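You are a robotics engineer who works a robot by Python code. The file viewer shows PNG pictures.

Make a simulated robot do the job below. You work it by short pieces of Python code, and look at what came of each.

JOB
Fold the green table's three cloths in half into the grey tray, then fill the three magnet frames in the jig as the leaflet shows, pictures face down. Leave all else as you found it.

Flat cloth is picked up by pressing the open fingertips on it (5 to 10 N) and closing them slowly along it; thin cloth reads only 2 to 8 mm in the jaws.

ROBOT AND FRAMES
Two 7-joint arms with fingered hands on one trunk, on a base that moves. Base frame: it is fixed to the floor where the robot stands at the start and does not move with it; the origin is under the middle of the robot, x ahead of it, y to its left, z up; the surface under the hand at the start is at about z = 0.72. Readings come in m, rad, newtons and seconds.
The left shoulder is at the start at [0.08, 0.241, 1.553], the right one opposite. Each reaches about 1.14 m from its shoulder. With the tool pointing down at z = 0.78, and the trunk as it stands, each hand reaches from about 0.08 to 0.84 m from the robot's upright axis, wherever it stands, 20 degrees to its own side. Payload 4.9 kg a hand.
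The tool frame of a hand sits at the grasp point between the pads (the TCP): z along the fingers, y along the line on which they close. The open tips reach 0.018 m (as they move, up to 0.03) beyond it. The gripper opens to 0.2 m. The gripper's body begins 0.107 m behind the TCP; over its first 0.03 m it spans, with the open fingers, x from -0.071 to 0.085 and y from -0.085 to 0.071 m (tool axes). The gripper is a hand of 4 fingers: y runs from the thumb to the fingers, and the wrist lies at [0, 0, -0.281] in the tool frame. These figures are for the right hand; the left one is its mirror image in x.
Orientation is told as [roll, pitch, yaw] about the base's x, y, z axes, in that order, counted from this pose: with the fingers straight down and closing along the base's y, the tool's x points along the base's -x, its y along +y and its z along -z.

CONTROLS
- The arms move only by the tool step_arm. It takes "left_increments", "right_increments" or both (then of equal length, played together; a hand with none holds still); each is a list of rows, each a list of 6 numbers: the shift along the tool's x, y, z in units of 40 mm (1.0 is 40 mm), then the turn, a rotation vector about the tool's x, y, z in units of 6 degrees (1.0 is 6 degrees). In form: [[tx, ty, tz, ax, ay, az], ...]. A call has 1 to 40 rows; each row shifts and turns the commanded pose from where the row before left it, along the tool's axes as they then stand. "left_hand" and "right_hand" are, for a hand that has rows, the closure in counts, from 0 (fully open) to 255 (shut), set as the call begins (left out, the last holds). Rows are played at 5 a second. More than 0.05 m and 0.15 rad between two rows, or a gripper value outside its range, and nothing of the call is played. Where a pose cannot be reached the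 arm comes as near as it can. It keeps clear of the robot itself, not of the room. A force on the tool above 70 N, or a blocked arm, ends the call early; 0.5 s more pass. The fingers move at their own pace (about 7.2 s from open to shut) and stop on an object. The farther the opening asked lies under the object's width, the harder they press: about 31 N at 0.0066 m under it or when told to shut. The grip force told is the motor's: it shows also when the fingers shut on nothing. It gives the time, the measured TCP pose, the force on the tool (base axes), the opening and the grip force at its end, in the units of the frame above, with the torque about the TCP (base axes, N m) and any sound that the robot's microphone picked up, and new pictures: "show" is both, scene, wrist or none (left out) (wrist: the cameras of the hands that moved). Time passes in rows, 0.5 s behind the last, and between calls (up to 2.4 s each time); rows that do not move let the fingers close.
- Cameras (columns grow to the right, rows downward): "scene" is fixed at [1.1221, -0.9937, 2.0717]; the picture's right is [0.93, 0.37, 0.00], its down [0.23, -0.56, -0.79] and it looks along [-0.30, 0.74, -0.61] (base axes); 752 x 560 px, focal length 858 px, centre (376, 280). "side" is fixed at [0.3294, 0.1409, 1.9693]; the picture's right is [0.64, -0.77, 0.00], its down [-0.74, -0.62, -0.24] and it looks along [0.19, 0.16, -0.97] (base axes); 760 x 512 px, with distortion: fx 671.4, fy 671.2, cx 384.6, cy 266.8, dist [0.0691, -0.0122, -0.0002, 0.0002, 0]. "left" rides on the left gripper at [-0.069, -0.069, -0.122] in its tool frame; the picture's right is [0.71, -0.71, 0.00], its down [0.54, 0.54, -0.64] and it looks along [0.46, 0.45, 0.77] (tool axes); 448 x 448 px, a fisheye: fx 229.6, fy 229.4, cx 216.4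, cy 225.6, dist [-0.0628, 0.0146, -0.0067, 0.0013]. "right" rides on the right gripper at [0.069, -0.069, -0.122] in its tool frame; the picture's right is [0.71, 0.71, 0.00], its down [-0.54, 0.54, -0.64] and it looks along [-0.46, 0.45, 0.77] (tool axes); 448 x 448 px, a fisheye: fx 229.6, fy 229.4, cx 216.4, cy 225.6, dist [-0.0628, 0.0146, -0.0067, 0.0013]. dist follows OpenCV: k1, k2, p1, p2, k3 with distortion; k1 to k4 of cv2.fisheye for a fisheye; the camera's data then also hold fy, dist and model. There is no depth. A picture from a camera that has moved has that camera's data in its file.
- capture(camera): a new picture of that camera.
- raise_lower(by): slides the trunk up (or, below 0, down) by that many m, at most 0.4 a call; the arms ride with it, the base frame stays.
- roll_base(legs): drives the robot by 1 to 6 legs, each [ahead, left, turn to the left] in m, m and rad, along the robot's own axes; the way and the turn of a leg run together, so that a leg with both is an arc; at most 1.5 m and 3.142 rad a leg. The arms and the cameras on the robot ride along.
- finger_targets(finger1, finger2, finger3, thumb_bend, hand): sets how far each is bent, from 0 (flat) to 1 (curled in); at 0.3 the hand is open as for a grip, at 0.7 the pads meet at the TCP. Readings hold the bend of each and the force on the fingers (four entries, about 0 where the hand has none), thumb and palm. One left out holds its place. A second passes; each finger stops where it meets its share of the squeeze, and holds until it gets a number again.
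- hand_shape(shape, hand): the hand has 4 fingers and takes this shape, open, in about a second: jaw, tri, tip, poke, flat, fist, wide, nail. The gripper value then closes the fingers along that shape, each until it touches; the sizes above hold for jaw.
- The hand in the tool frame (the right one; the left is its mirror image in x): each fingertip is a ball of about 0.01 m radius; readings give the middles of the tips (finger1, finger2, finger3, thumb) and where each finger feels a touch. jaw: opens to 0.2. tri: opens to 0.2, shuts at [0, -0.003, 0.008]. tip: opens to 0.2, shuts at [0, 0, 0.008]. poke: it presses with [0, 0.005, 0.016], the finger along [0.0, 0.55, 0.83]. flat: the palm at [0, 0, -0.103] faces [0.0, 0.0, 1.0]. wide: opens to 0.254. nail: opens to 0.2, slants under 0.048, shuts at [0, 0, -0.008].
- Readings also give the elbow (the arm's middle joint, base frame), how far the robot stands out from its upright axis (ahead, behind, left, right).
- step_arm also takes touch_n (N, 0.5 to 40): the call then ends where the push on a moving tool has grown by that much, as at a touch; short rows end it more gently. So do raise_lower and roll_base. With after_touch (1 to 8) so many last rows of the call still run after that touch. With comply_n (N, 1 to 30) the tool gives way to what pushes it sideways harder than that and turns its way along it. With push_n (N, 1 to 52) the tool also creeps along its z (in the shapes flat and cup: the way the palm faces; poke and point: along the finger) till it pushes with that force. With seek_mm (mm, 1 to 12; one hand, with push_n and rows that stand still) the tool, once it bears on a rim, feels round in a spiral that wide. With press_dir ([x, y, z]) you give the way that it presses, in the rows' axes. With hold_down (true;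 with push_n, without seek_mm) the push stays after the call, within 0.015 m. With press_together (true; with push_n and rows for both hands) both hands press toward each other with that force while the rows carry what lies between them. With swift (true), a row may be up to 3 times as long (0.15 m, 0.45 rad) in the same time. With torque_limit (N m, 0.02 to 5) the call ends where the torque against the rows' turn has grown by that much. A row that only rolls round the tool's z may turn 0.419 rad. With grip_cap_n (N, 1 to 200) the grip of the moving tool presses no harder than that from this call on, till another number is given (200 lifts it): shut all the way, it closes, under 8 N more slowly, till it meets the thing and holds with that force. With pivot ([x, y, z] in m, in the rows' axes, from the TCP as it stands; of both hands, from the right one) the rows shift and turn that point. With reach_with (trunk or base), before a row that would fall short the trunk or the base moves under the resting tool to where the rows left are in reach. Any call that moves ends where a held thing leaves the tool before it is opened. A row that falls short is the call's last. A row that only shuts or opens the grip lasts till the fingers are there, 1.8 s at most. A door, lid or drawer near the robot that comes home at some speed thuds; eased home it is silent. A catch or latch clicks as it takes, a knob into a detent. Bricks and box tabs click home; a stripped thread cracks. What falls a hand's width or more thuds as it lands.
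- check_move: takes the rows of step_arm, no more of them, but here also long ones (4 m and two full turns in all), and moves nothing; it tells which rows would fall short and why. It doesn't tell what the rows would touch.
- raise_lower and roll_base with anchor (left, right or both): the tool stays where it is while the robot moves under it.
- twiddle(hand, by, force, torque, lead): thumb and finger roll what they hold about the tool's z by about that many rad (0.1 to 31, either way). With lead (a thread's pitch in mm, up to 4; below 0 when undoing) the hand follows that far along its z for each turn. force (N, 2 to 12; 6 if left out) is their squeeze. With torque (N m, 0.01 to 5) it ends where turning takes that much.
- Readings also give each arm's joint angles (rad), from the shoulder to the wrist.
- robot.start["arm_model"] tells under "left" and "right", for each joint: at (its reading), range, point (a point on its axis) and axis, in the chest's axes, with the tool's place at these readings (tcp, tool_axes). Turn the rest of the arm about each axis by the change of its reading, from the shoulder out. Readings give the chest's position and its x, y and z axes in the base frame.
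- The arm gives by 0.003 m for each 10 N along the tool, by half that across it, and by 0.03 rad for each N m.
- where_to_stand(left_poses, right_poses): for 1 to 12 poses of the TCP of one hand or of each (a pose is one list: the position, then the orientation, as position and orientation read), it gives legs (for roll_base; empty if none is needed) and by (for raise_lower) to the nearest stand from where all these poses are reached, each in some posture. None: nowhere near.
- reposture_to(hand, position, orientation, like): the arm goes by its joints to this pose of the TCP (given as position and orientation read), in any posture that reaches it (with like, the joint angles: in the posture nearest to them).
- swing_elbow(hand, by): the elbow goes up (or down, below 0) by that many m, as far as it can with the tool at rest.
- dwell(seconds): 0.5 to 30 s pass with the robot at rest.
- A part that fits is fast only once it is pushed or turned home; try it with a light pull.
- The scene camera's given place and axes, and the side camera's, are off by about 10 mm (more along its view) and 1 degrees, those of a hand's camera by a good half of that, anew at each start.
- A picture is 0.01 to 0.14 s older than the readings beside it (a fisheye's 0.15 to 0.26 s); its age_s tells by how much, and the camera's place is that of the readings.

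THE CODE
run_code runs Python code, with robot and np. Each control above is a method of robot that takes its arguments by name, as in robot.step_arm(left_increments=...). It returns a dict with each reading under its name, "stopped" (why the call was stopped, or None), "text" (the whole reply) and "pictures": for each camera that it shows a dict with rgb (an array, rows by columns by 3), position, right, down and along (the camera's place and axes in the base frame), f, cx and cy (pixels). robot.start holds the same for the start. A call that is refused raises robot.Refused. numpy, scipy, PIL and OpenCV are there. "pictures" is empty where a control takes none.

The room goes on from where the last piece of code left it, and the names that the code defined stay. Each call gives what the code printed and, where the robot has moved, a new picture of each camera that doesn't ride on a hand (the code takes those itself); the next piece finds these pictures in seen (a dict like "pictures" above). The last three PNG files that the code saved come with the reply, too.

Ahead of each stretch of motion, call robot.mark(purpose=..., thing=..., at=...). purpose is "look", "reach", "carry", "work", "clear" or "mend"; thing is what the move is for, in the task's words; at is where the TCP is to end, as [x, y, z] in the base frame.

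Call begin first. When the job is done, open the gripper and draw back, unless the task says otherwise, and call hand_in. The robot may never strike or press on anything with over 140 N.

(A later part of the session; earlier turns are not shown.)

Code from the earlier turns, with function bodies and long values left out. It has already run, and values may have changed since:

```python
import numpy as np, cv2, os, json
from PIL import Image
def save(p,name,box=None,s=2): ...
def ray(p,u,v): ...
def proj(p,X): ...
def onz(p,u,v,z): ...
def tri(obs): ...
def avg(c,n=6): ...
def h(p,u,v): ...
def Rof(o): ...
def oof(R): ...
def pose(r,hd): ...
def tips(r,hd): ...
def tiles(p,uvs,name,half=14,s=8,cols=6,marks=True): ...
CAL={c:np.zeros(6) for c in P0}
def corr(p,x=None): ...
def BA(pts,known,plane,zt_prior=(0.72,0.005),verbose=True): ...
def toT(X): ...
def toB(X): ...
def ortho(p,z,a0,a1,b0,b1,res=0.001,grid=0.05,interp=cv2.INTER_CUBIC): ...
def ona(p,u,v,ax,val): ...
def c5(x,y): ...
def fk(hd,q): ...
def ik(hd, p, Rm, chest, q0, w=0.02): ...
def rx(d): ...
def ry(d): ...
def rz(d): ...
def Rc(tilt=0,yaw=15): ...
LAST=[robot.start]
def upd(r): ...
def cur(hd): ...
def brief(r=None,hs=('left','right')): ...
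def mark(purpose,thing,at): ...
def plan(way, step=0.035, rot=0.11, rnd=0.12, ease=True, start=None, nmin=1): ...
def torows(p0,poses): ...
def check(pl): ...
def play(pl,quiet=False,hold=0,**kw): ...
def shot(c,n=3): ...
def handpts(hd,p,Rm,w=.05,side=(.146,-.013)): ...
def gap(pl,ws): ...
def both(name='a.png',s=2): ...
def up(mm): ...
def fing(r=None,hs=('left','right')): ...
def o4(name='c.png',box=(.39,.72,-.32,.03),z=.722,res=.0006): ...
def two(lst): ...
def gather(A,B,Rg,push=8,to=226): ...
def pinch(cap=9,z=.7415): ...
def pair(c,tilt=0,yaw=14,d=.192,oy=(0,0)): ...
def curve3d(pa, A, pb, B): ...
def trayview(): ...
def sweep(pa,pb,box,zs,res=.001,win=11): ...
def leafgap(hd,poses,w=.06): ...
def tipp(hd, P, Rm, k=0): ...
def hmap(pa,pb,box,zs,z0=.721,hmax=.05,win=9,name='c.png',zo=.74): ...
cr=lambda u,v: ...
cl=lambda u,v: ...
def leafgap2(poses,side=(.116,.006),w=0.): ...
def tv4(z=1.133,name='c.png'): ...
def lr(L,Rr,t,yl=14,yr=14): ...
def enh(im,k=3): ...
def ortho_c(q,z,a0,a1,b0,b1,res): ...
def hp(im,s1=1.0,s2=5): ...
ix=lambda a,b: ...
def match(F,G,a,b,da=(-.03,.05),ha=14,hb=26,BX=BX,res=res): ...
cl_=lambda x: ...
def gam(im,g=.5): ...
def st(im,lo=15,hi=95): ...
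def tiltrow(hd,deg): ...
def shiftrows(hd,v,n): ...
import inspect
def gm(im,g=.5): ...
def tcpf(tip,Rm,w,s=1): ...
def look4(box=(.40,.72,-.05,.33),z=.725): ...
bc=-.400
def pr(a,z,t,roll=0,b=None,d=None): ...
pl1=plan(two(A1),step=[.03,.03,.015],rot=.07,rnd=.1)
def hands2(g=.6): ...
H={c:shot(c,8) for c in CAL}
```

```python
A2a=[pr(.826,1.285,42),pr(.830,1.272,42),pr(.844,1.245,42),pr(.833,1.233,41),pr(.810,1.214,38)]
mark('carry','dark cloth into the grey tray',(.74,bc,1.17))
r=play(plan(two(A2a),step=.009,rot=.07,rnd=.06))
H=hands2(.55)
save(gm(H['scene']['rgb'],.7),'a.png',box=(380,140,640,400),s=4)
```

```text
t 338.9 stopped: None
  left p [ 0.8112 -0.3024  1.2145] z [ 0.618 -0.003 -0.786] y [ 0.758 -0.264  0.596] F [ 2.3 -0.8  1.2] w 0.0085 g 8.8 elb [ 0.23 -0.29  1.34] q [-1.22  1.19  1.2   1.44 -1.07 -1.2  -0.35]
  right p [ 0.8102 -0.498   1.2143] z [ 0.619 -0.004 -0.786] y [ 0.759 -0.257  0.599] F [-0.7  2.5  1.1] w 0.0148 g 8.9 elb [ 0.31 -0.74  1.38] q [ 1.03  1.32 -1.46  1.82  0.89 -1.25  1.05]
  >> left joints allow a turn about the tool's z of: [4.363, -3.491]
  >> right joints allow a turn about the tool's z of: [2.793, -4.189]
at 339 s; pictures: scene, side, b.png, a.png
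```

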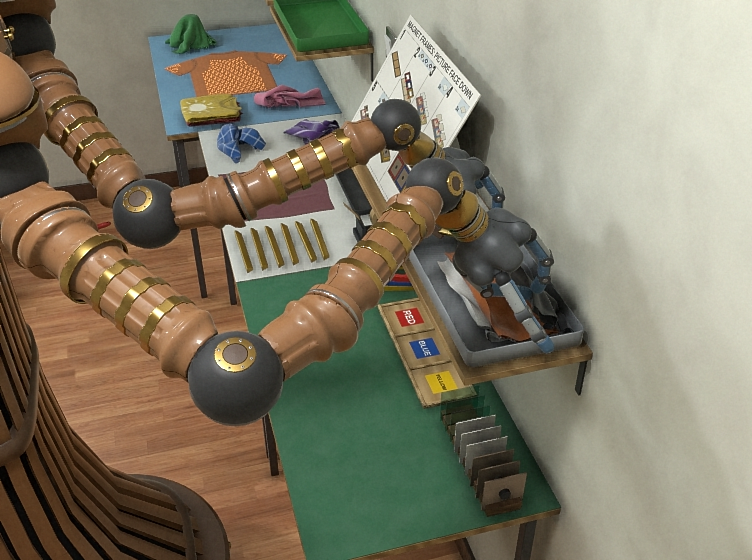

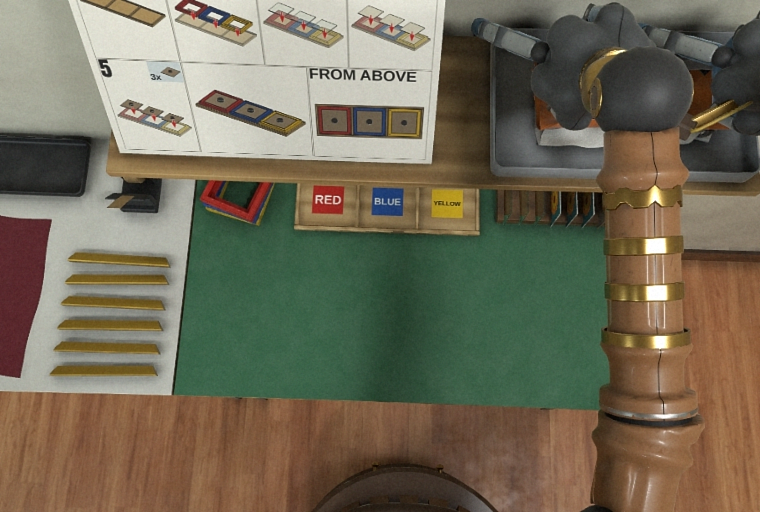

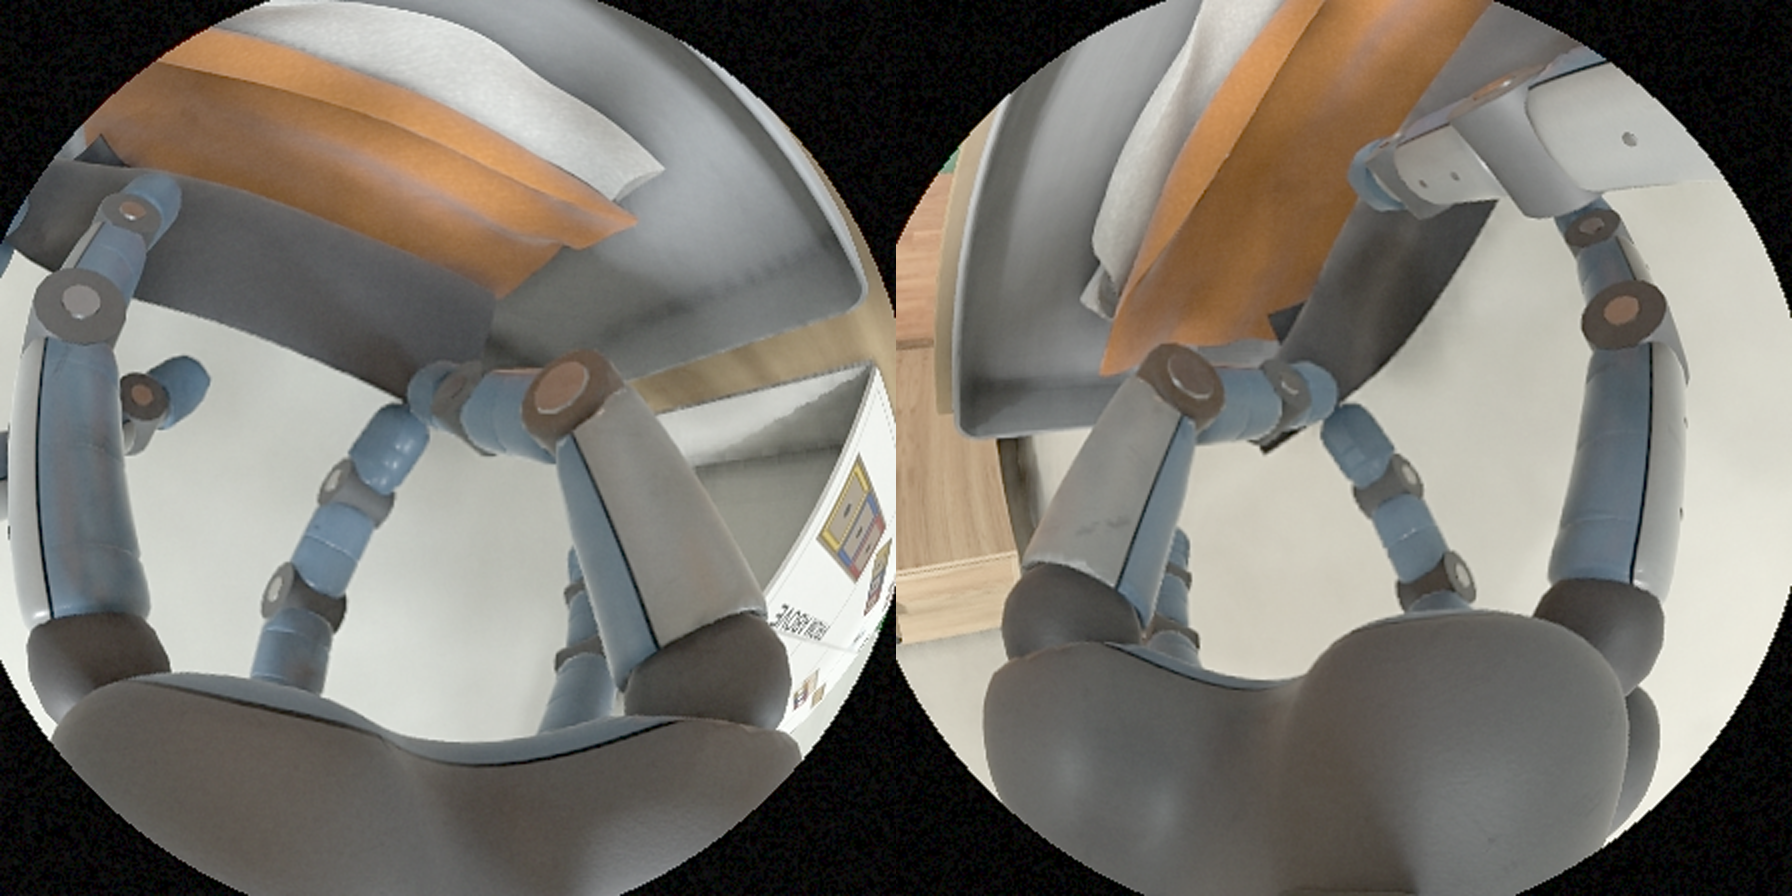

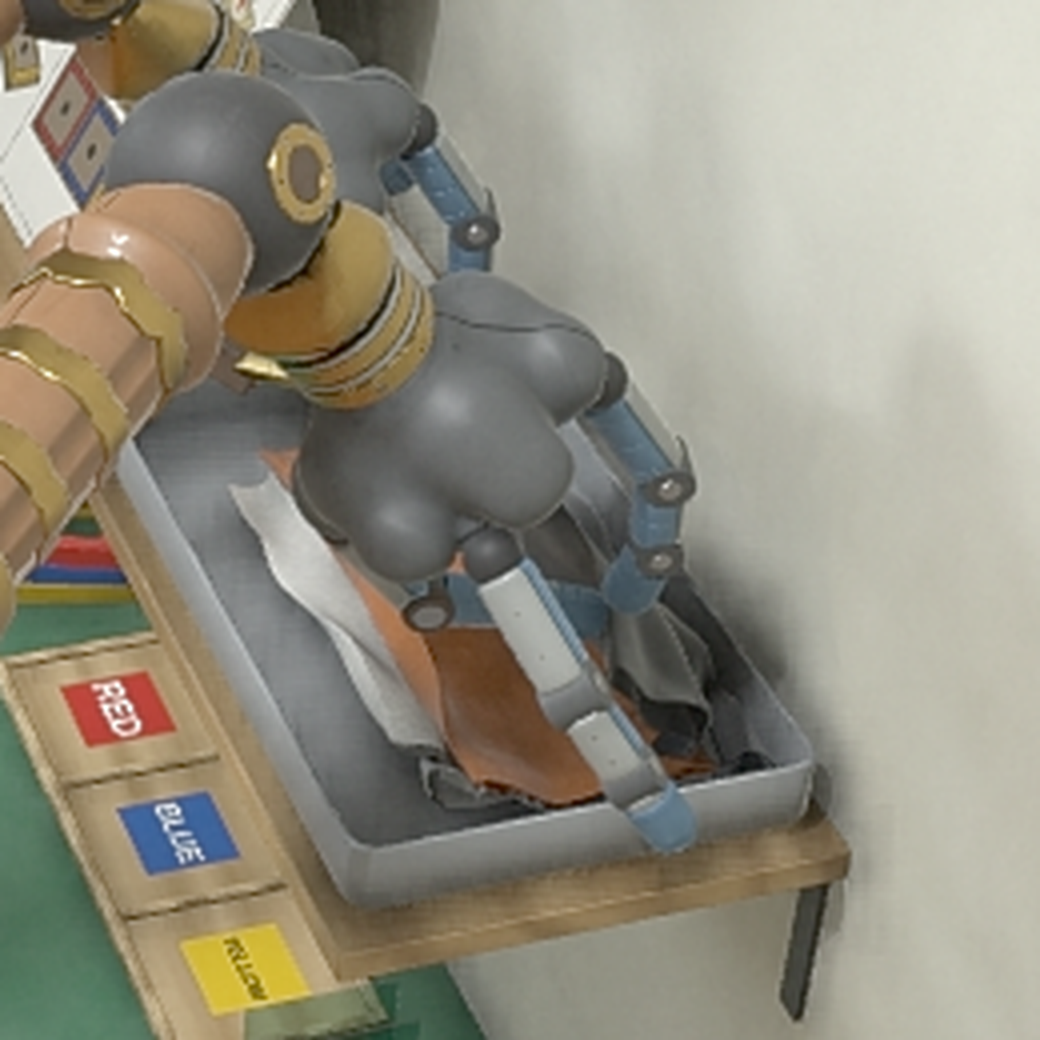

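```python
H={c:shot(c,8) for c in CAL}
a_=cv2.resize(st(H['left']['rgb'],15,100)[40:140,0:100],None,fx=7,fy=7,interpolation=cv2.INTER_CUBIC)
b_=cv2.resize(st(H['right']['rgb'],15,100)[110:210,150:250],None,fx=7,fy=7,interpolation=cv2.INTER_CUBIC)
Image.fromarray(np.hstack([a_,b_])).save('a.png')
save(st(H['scene']['rgb'],10,130),'b.png',box=(500,260,590,350),s=10)
for z in (1.138,1.145): print(ona(H['right'],(1268-896)/2,315/2,2,z),ona(H['left'],102/2,137/2,2,z),ona(H['left'],497/2,297/2,2,z))
```

```text
[ 0.8266 -0.4968  1.138 ] [ 0.8219 -0.5037  1.138 ] [ 0.8232 -0.292   1.138 ]
[ 0.82   -0.4926  1.145 ] [ 0.8129 -0.4947  1.145 ] [ 0.8142 -0.2955  1.145 ]
at 339 s; pictures: a.png, b.png
```

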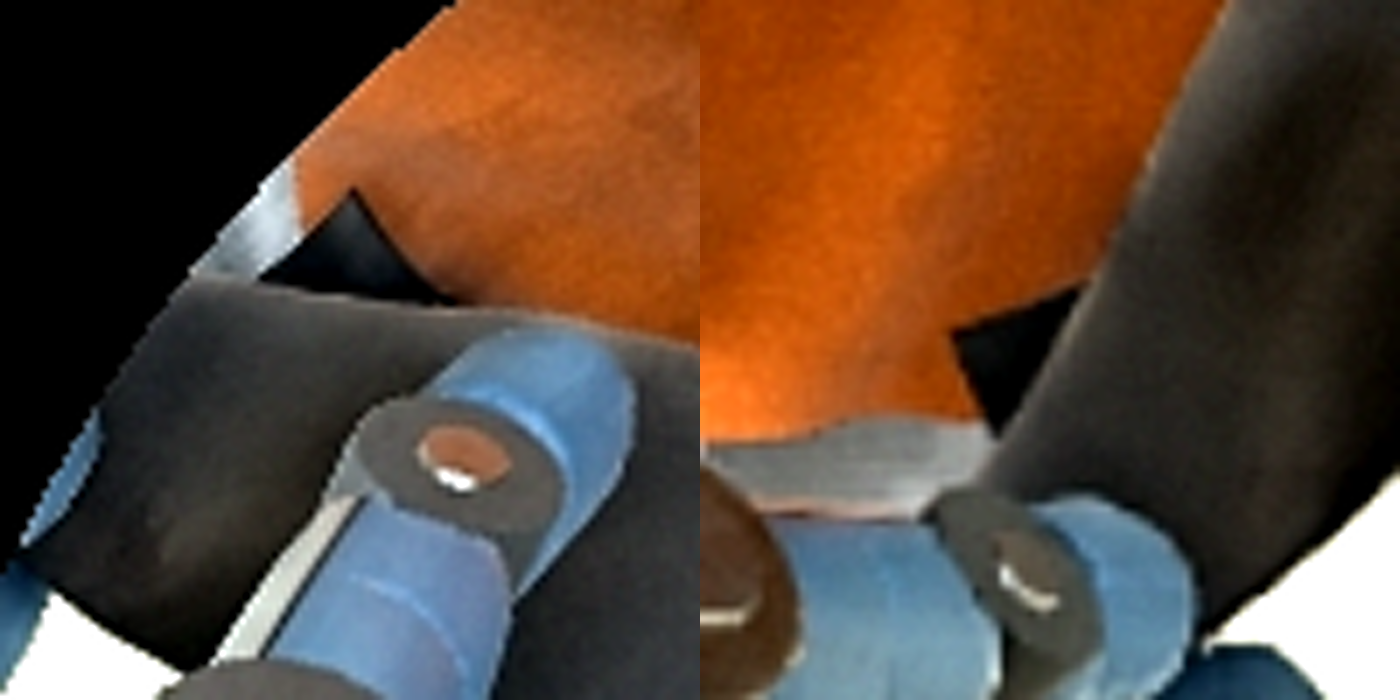

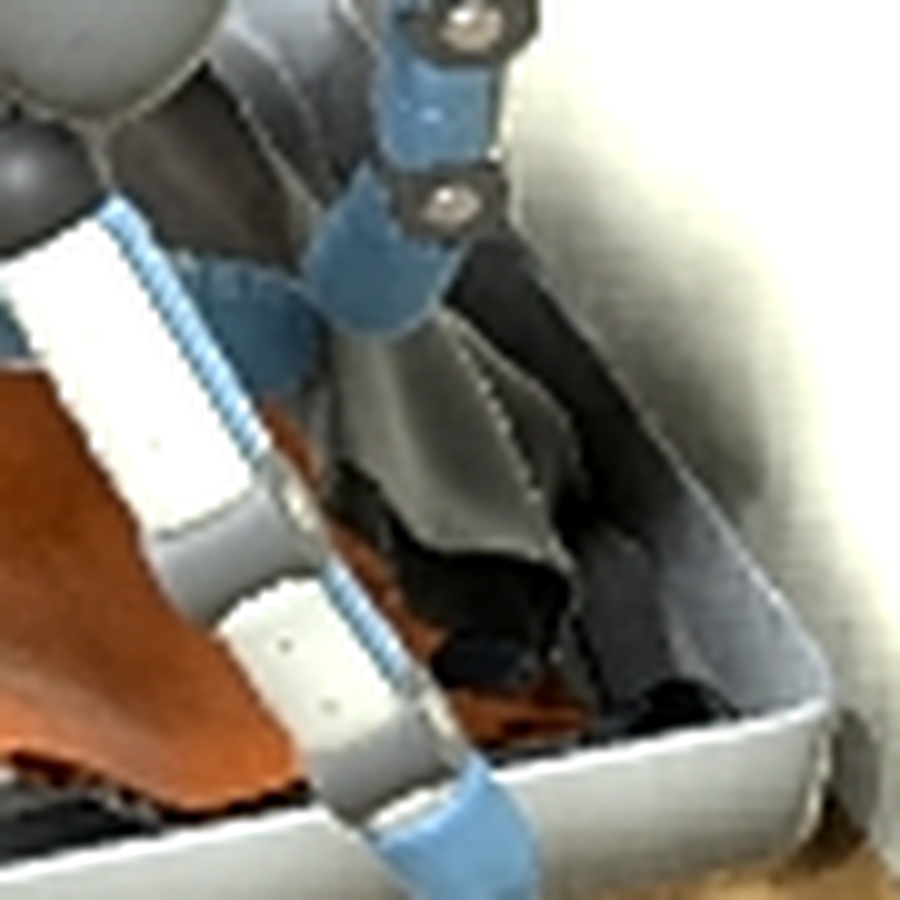

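```python
A2b=[pr(.783,1.202,30),pr(.753,1.187,17,2),pr(.728,1.172,4,5)]
mark('carry','dark cloth into the grey tray',(.728,bc,1.172))
r=play(plan(two(A2b),step=.009,rot=.06,rnd=.06))
H=hands2(.55)
save(st(H['scene']['rgb'],10,170),'a.png',box=(400,180,620,390),s=5)
```

```text
t 342.0 stopped: None
  left p [ 0.7284 -0.3033  1.1717] z [ 0.071 -0.088 -0.994] y [ 0.965 -0.246  0.091] F [ 2.3 -1.1  0.3] w 0.0083 g 8.9 elb [ 0.29 -0.28  1.4 ] q [-1.09  1.37  1.34  1.25 -1.2  -1.65 -0.35]
  right p [ 0.7282 -0.4967  1.1721] z [ 0.064  0.092 -0.994] y [ 0.963 -0.266  0.038] F [ 0.7 -0.7  0.9] w 0.0149 g 8.8 elb [ 0.34 -0.72  1.41] q [ 0.93  1.39 -1.44  1.57  1.42 -1.59  0.88]
  >> left joints allow a turn about the tool's z of: [2.793, -3.316]
  >> right joints allow a turn about the tool's z of: [2.094, -3.84]
at 342 s; pictures: scene, side, b.png, a.png
```

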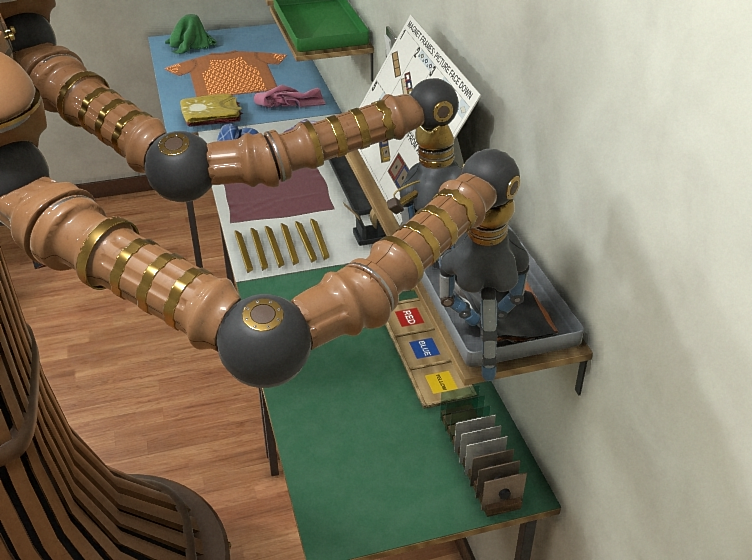

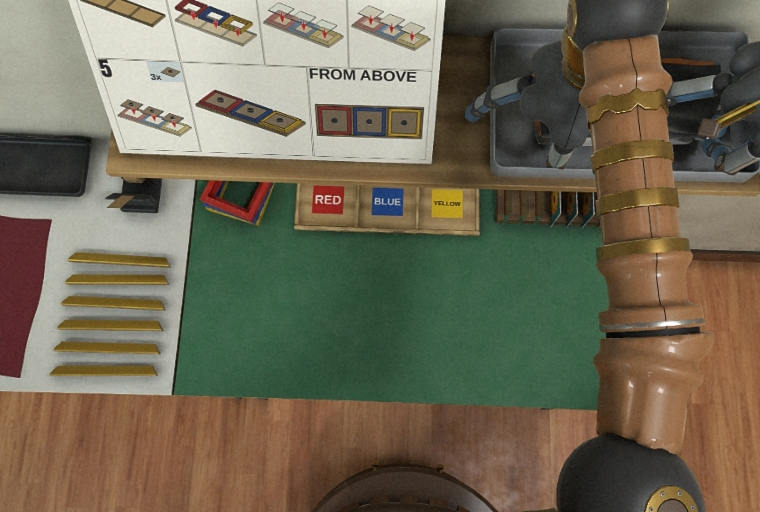

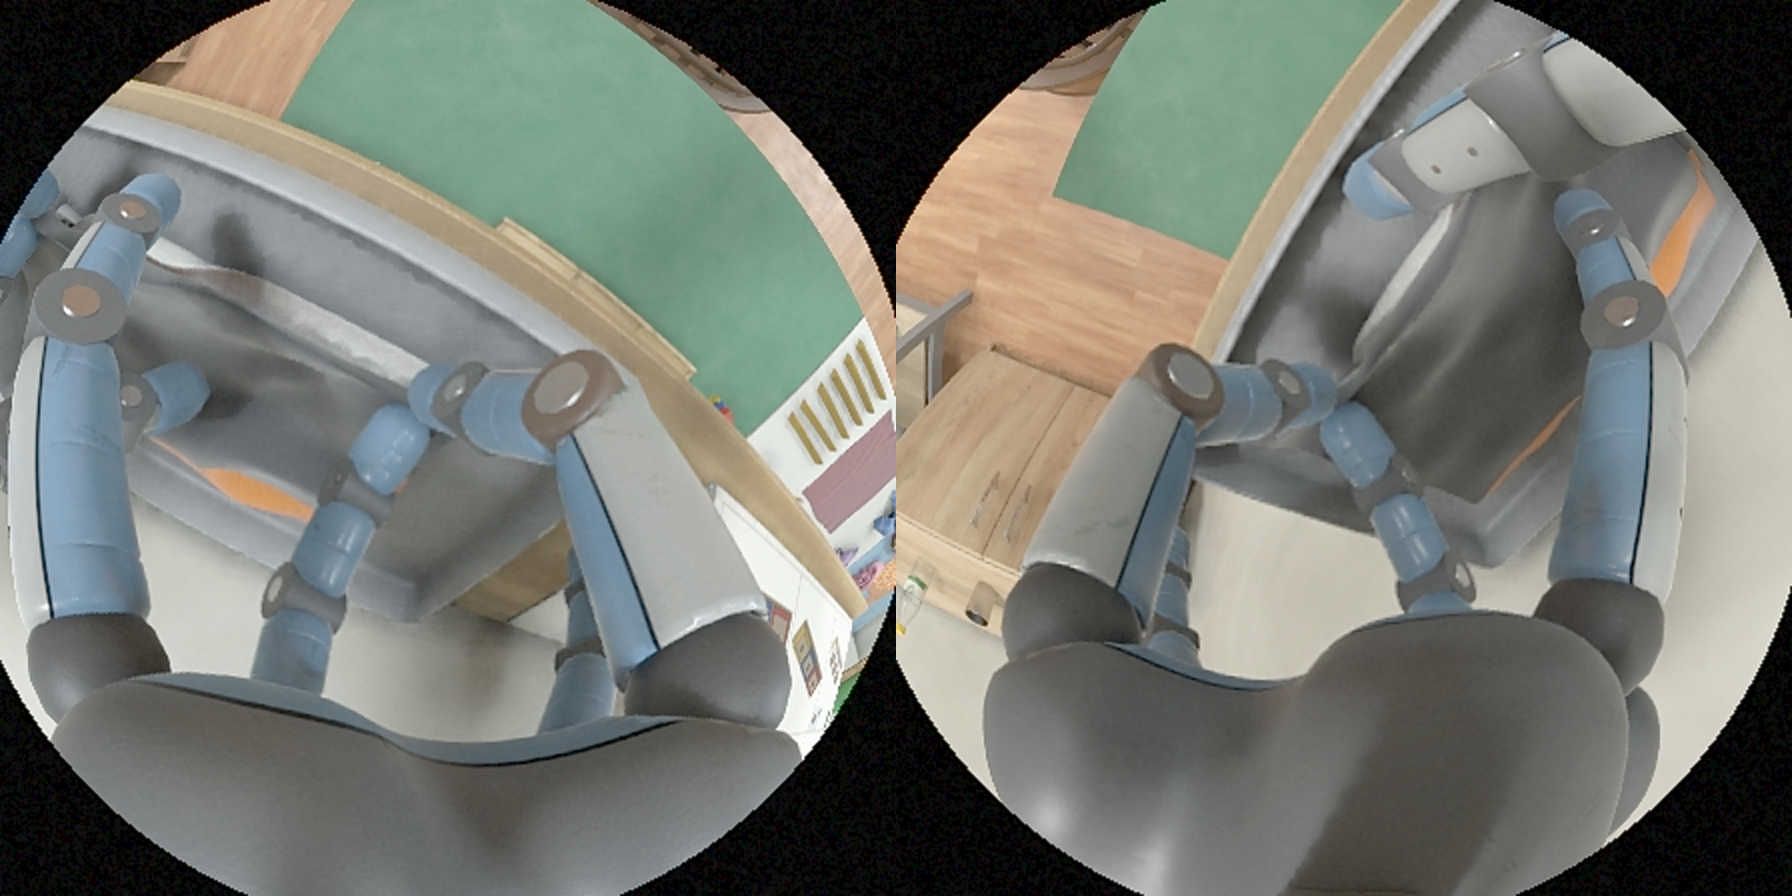

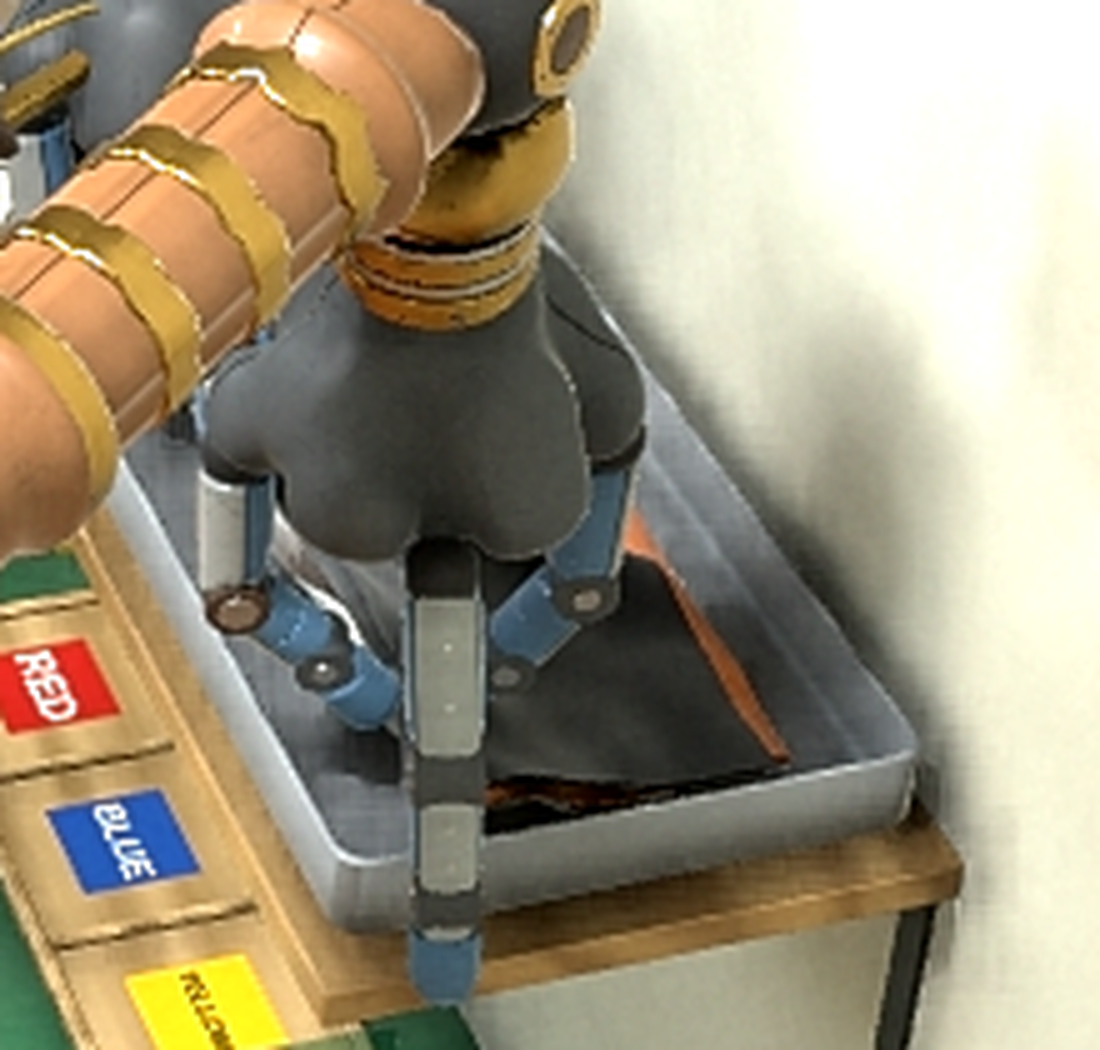

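```python
mark('clear','dark cloth',(.70,bc,1.215))
pl=plan(two([pr(.730,1.168,4,5)]),nmin=2,ease=False)
print(gap(plan(two([pr(.730,1.168,4,5),pr(.728,1.195,6,5,d=.205),pr(.70,1.225,10,3,d=.22)]),step=.01),[.035]))
r=play(pl,hold=3,left_hand=212,right_hand=212); fing(r)
r=play(plan(two([pr(.728,1.196,6,5,b=bc-.004,d=.205),pr(.69,1.235,12,3,b=bc-.01,d=.225)]),step=.012,rot=.06,rnd=.06))
H=hands2(.55)
save(st(H['scene']['rgb'],10,170),'a.png',box=(400,180,620,390),s=5)
ims=[gm(ortho(H[c],1.145,.68,.90,-.58,-.22,.0005),.6) for c in ('left','right','side','scene')]
Image.fromarray(np.vstack([np.hstack(ims[:2]),np.hstack(ims[2:])])).save('c.png')
```

```text
[0.021 0.024 0.027 0.03  0.031 0.032 0.032 0.033 0.033]
t 343.1 stopped: None
  left p [ 0.7294 -0.3021  1.1677] z [ 0.07  -0.089 -0.994] y [ 0.963 -0.253  0.091] F [ 1.2 -1.6  1.2] w 0.0342 g 0.0 elb [ 0.29 -0.28  1.4 ] q [-1.08  1.36  1.34  1.24 -1.2  -1.65 -0.36]
  right p [ 0.7291 -0.4977  1.1679] z [ 0.073  0.091 -0.993] y [ 0.963 -0.265  0.047] F [0.  0.4 2.6] w 0.0342 g 0.0 elb [ 0.34 -0.72  1.41] q [ 0.93  1.38 -1.44  1.57  1.41 -1.58  0.88]
  >> left joints allow a turn about the tool's z of: [2.793, -3.316]
  >> right joints allow a turn about the tool's z of: [2.269, -3.84]
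   left ff [0.1, 0.0, 0.0, 0.0, 0.0, 0.0] tips [[-0.1469, 0.0009, -0.013], [0.0001, 0.0262, 0.0073], [0.1455, 0.0, -0.0134], [-0.0006, -0.027, 0.0078]]
   right ff [0.1, 0.1, 0.1, 0.1, 0.0, 0.0] tips [[0.1465, 0.0002, -0.0133], [-0.0002, 0.0277, 0.0076], [-0.146, 0.0004, -0.0135], [-0.0001, -0.0269, 0.0076]]
t 345.4 stopped: None
  left p [ 0.6898 -0.2979  1.2348] z [ 0.21  -0.05  -0.976] y [ 0.944 -0.248  0.216] F [ 2.4  0.4 -0.6] w 0.0342 g 0.1 elb [ 0.23 -0.31  1.4 ] q [-1.25  1.36  1.26  1.51 -1.24 -1.66 -0.42]
  right p [ 0.6908 -0.5217  1.2351] z [ 0.21   0.049 -0.976] y [ 0.945 -0.268  0.19 ] F [-0.   1.4  0.4] w 0.0344 g 0.0 elb [ 0.29 -0.76  1.43] q [ 1.08  1.43 -1.38  1.82  1.37 -1.59  0.96]
  >> left joints allow a turn about the tool's z of: [2.793, -3.491]
  >> right joints allow a turn about the tool's z of: [2.094, -3.84]
at 345 s; pictures: scene, side, b.png, a.png, c.png
```

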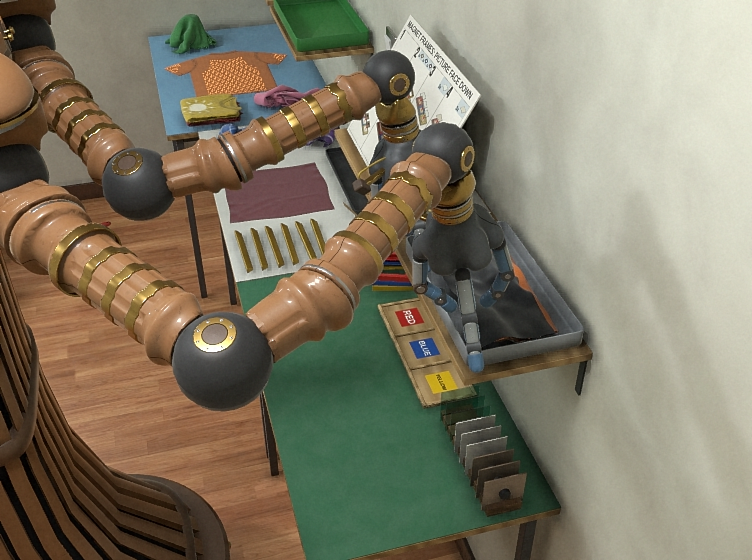

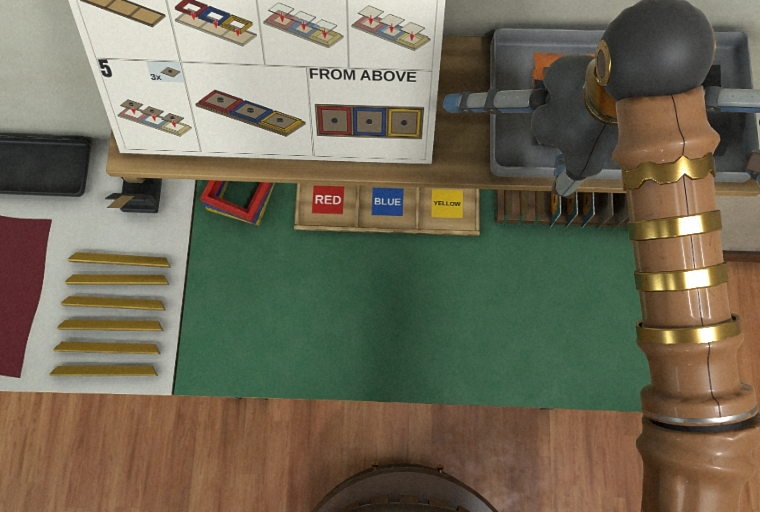

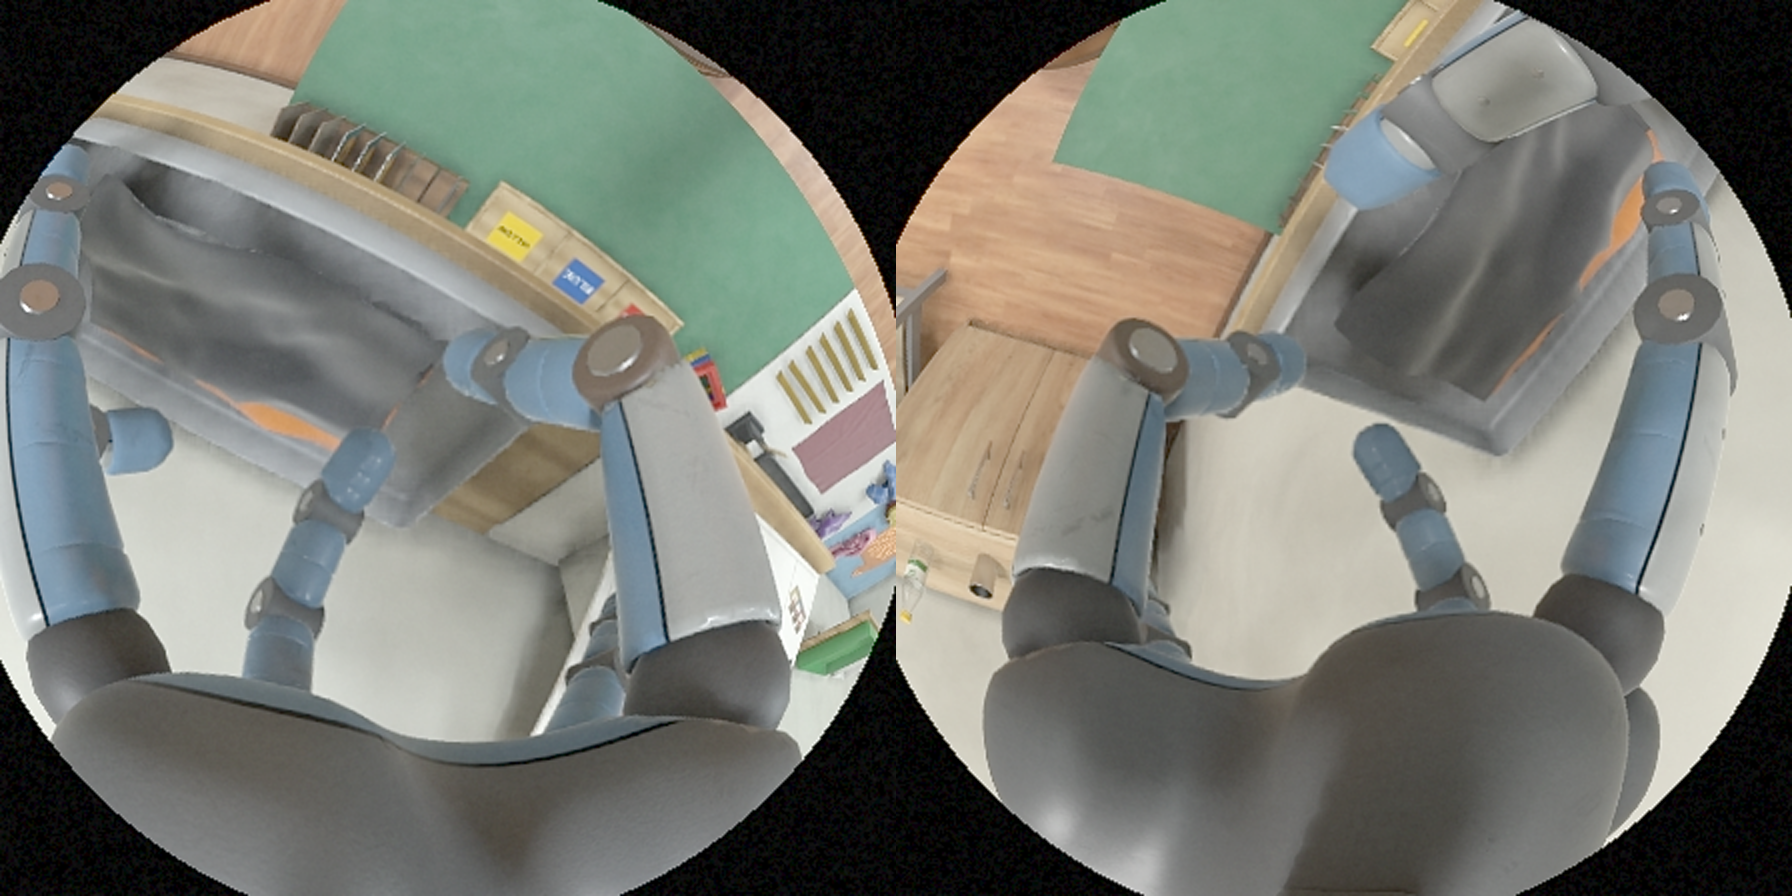

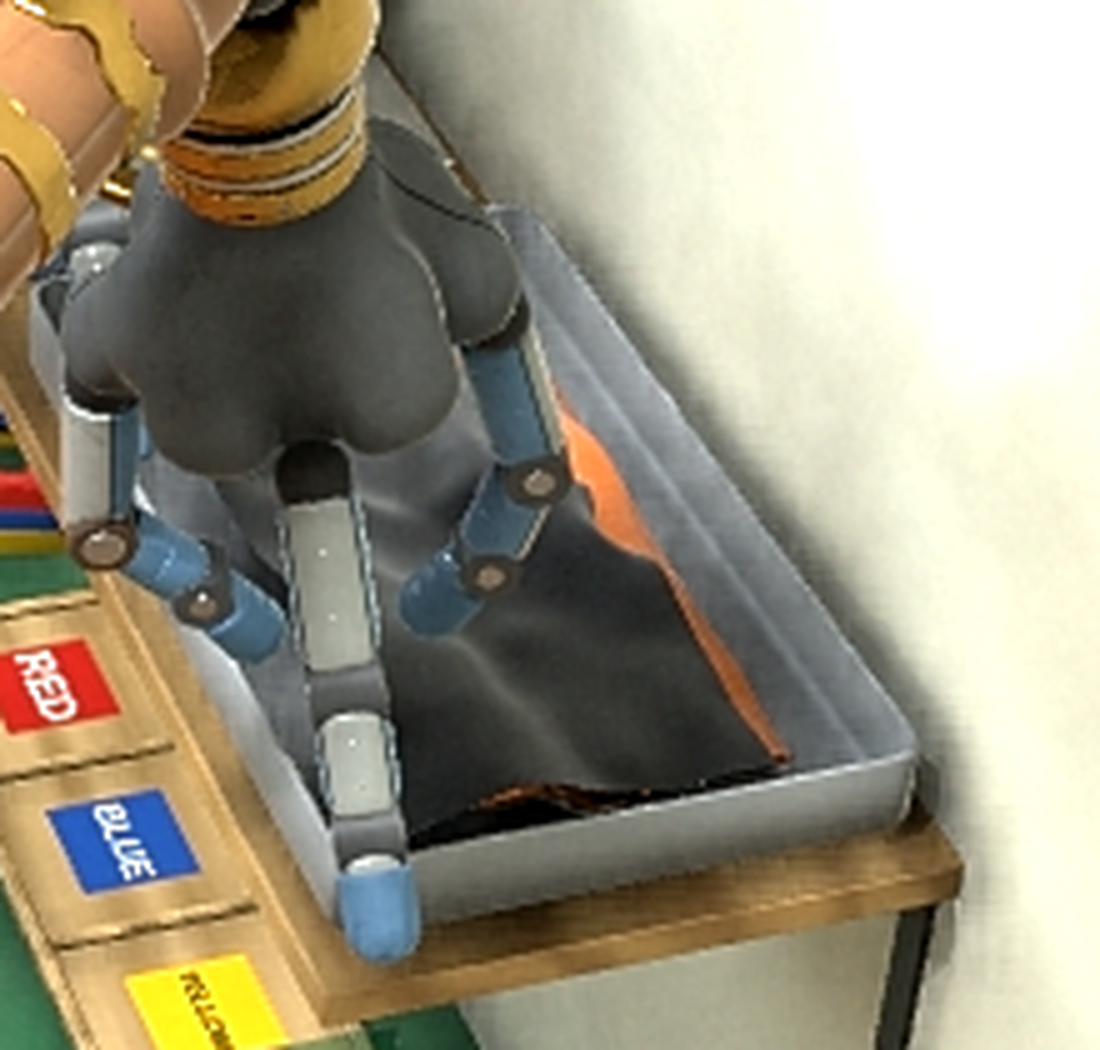

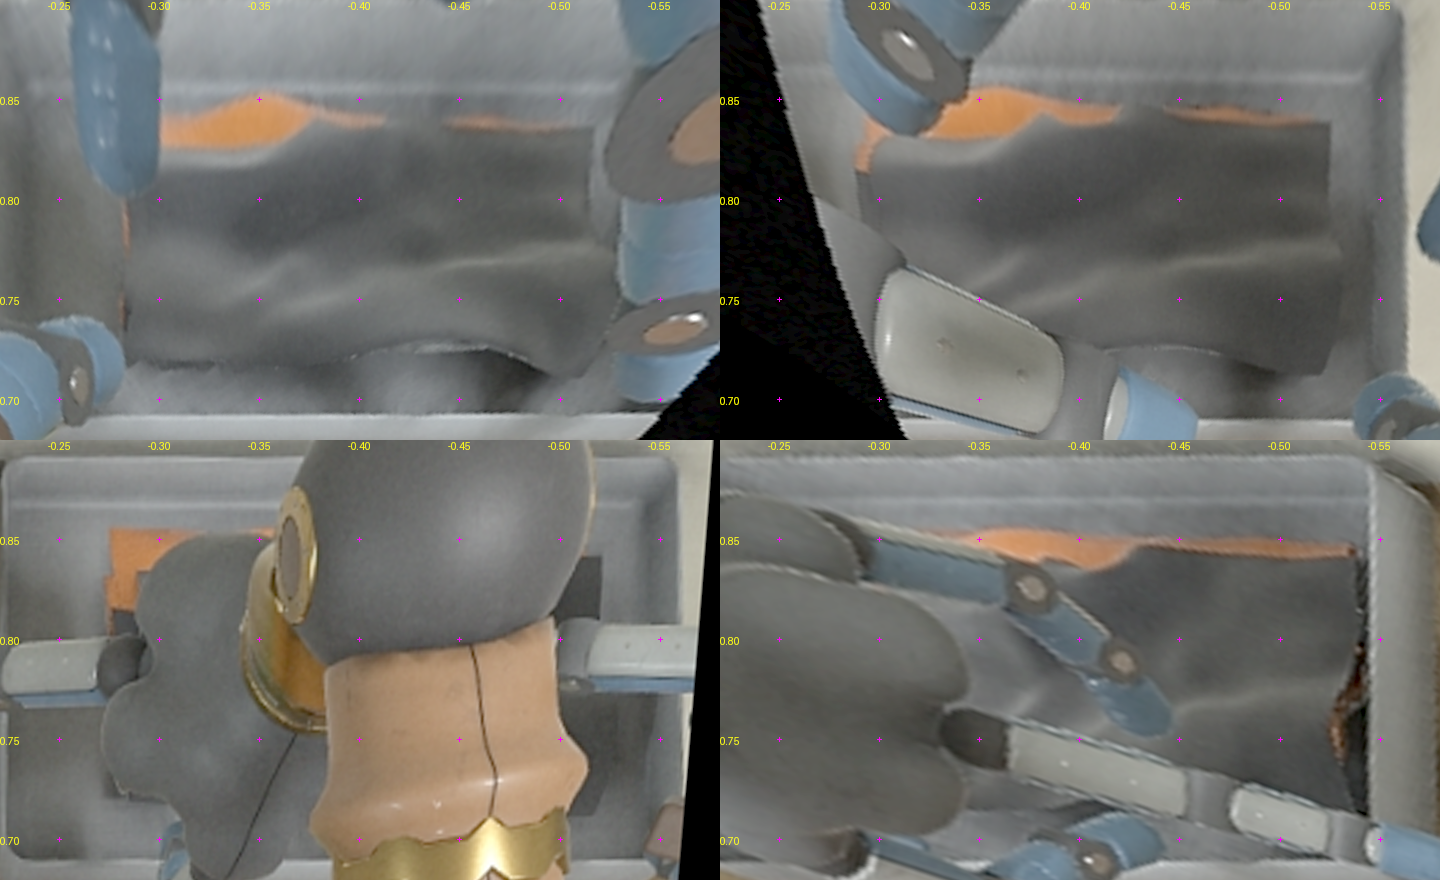

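```python
print(LAST[0]['text'])
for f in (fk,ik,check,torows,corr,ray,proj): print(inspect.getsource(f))
S=shot('side',10)
save(S,'a.png',box=(60,0,460,240),s=4)
save(shot('scene',10),'b.png',box=(330,10,490,230),s=5)
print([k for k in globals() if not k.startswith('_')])
```

```text
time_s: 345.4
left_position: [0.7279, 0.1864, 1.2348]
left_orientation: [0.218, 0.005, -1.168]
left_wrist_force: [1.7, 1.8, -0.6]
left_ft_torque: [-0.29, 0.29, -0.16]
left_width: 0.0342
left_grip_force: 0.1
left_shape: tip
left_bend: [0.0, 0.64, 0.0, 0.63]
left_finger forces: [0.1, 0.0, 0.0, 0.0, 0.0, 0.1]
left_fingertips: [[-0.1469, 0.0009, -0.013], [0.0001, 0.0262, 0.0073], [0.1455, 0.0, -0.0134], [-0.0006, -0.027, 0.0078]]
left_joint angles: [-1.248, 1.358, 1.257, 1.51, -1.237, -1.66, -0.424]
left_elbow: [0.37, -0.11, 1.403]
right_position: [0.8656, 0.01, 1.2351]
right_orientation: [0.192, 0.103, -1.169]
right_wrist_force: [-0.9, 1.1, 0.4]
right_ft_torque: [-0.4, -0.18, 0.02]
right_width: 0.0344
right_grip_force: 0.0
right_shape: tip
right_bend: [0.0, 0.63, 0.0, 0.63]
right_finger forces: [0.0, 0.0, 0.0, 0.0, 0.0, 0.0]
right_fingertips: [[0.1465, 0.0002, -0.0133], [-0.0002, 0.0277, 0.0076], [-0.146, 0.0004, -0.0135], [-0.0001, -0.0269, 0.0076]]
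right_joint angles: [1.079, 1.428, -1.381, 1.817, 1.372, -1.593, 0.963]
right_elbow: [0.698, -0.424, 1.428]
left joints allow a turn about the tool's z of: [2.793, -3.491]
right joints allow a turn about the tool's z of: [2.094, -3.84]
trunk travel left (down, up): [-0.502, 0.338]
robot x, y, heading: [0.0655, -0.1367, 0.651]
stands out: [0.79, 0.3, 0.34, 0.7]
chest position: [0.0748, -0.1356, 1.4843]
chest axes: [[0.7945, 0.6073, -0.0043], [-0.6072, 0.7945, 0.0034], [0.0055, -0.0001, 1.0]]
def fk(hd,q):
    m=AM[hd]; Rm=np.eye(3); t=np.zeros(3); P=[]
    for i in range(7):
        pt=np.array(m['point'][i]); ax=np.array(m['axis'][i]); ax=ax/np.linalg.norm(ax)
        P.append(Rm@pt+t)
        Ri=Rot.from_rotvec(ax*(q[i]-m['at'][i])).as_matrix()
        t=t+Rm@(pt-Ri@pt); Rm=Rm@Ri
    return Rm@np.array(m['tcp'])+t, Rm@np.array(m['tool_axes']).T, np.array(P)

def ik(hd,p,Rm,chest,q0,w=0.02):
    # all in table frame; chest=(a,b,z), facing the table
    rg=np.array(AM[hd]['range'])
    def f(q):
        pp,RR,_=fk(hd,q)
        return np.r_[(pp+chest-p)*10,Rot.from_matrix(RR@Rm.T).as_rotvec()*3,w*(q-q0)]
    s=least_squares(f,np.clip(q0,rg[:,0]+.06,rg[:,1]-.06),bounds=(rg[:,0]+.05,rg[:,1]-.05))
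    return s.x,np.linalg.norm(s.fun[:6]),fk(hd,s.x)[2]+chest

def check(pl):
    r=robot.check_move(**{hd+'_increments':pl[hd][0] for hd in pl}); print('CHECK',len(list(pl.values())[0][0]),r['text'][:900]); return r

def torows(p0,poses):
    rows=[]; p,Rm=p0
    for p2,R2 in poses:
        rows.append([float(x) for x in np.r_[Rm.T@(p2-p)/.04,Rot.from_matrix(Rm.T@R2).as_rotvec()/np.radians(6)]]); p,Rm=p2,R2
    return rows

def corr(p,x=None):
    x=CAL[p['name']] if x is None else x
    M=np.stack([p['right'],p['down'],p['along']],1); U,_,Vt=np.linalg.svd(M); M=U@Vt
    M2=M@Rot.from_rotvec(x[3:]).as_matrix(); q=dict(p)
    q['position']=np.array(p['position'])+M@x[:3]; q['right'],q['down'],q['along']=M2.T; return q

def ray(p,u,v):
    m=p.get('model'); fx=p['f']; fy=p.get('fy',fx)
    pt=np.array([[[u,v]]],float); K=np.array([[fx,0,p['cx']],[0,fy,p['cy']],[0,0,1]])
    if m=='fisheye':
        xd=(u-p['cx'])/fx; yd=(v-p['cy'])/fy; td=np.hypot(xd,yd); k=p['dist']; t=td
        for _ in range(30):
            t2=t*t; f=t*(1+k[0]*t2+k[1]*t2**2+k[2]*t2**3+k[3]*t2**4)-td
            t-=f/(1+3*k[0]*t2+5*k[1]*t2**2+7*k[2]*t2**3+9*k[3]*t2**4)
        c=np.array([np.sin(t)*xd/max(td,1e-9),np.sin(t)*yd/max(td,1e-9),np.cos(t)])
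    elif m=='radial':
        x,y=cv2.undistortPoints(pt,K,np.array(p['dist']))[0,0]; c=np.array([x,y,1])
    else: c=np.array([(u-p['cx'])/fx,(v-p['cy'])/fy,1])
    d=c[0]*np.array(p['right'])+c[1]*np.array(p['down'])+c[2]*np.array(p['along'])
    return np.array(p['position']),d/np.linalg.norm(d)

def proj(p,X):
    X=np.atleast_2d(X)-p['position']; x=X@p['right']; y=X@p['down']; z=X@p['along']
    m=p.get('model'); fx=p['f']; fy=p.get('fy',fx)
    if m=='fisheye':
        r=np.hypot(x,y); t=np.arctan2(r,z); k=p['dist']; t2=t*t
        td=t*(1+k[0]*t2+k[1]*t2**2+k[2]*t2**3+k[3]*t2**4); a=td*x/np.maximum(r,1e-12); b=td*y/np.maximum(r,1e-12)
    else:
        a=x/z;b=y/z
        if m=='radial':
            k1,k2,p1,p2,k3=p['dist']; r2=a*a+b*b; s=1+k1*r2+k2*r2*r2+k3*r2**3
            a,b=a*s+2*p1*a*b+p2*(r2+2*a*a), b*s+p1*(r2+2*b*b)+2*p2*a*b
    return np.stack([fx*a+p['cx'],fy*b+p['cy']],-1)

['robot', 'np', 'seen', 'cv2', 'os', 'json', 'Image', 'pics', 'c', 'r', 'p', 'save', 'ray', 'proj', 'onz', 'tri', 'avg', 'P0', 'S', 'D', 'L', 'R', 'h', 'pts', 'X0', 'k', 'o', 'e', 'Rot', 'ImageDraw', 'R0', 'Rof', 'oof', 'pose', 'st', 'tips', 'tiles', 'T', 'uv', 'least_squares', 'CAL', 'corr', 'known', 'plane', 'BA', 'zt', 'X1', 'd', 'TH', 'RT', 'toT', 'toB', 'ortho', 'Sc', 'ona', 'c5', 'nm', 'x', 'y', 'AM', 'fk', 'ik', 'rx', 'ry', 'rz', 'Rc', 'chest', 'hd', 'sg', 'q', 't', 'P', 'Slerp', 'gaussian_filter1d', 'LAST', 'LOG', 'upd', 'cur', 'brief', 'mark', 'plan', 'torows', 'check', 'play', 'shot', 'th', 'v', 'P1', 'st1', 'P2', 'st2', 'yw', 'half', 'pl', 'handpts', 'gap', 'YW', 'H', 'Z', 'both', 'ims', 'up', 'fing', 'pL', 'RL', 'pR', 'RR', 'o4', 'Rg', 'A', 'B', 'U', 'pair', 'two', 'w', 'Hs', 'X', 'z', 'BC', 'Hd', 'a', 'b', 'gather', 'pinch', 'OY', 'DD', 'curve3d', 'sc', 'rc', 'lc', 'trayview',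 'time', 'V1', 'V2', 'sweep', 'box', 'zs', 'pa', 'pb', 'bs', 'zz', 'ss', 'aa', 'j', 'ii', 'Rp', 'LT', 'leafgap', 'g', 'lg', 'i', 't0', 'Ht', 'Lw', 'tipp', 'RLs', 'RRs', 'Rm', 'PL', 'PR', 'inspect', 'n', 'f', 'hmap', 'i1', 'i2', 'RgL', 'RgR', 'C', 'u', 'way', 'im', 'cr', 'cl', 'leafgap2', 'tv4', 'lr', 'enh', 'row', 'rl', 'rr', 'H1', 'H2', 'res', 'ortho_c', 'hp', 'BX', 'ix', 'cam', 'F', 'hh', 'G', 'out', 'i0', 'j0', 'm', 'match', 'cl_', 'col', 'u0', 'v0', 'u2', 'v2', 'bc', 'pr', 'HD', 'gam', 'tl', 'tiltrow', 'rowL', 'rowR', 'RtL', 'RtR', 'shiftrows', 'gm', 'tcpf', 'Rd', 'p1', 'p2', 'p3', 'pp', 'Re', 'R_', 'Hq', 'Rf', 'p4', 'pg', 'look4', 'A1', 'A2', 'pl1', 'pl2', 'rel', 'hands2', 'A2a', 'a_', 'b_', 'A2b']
at 345 s; pictures: a.png, b.png
```

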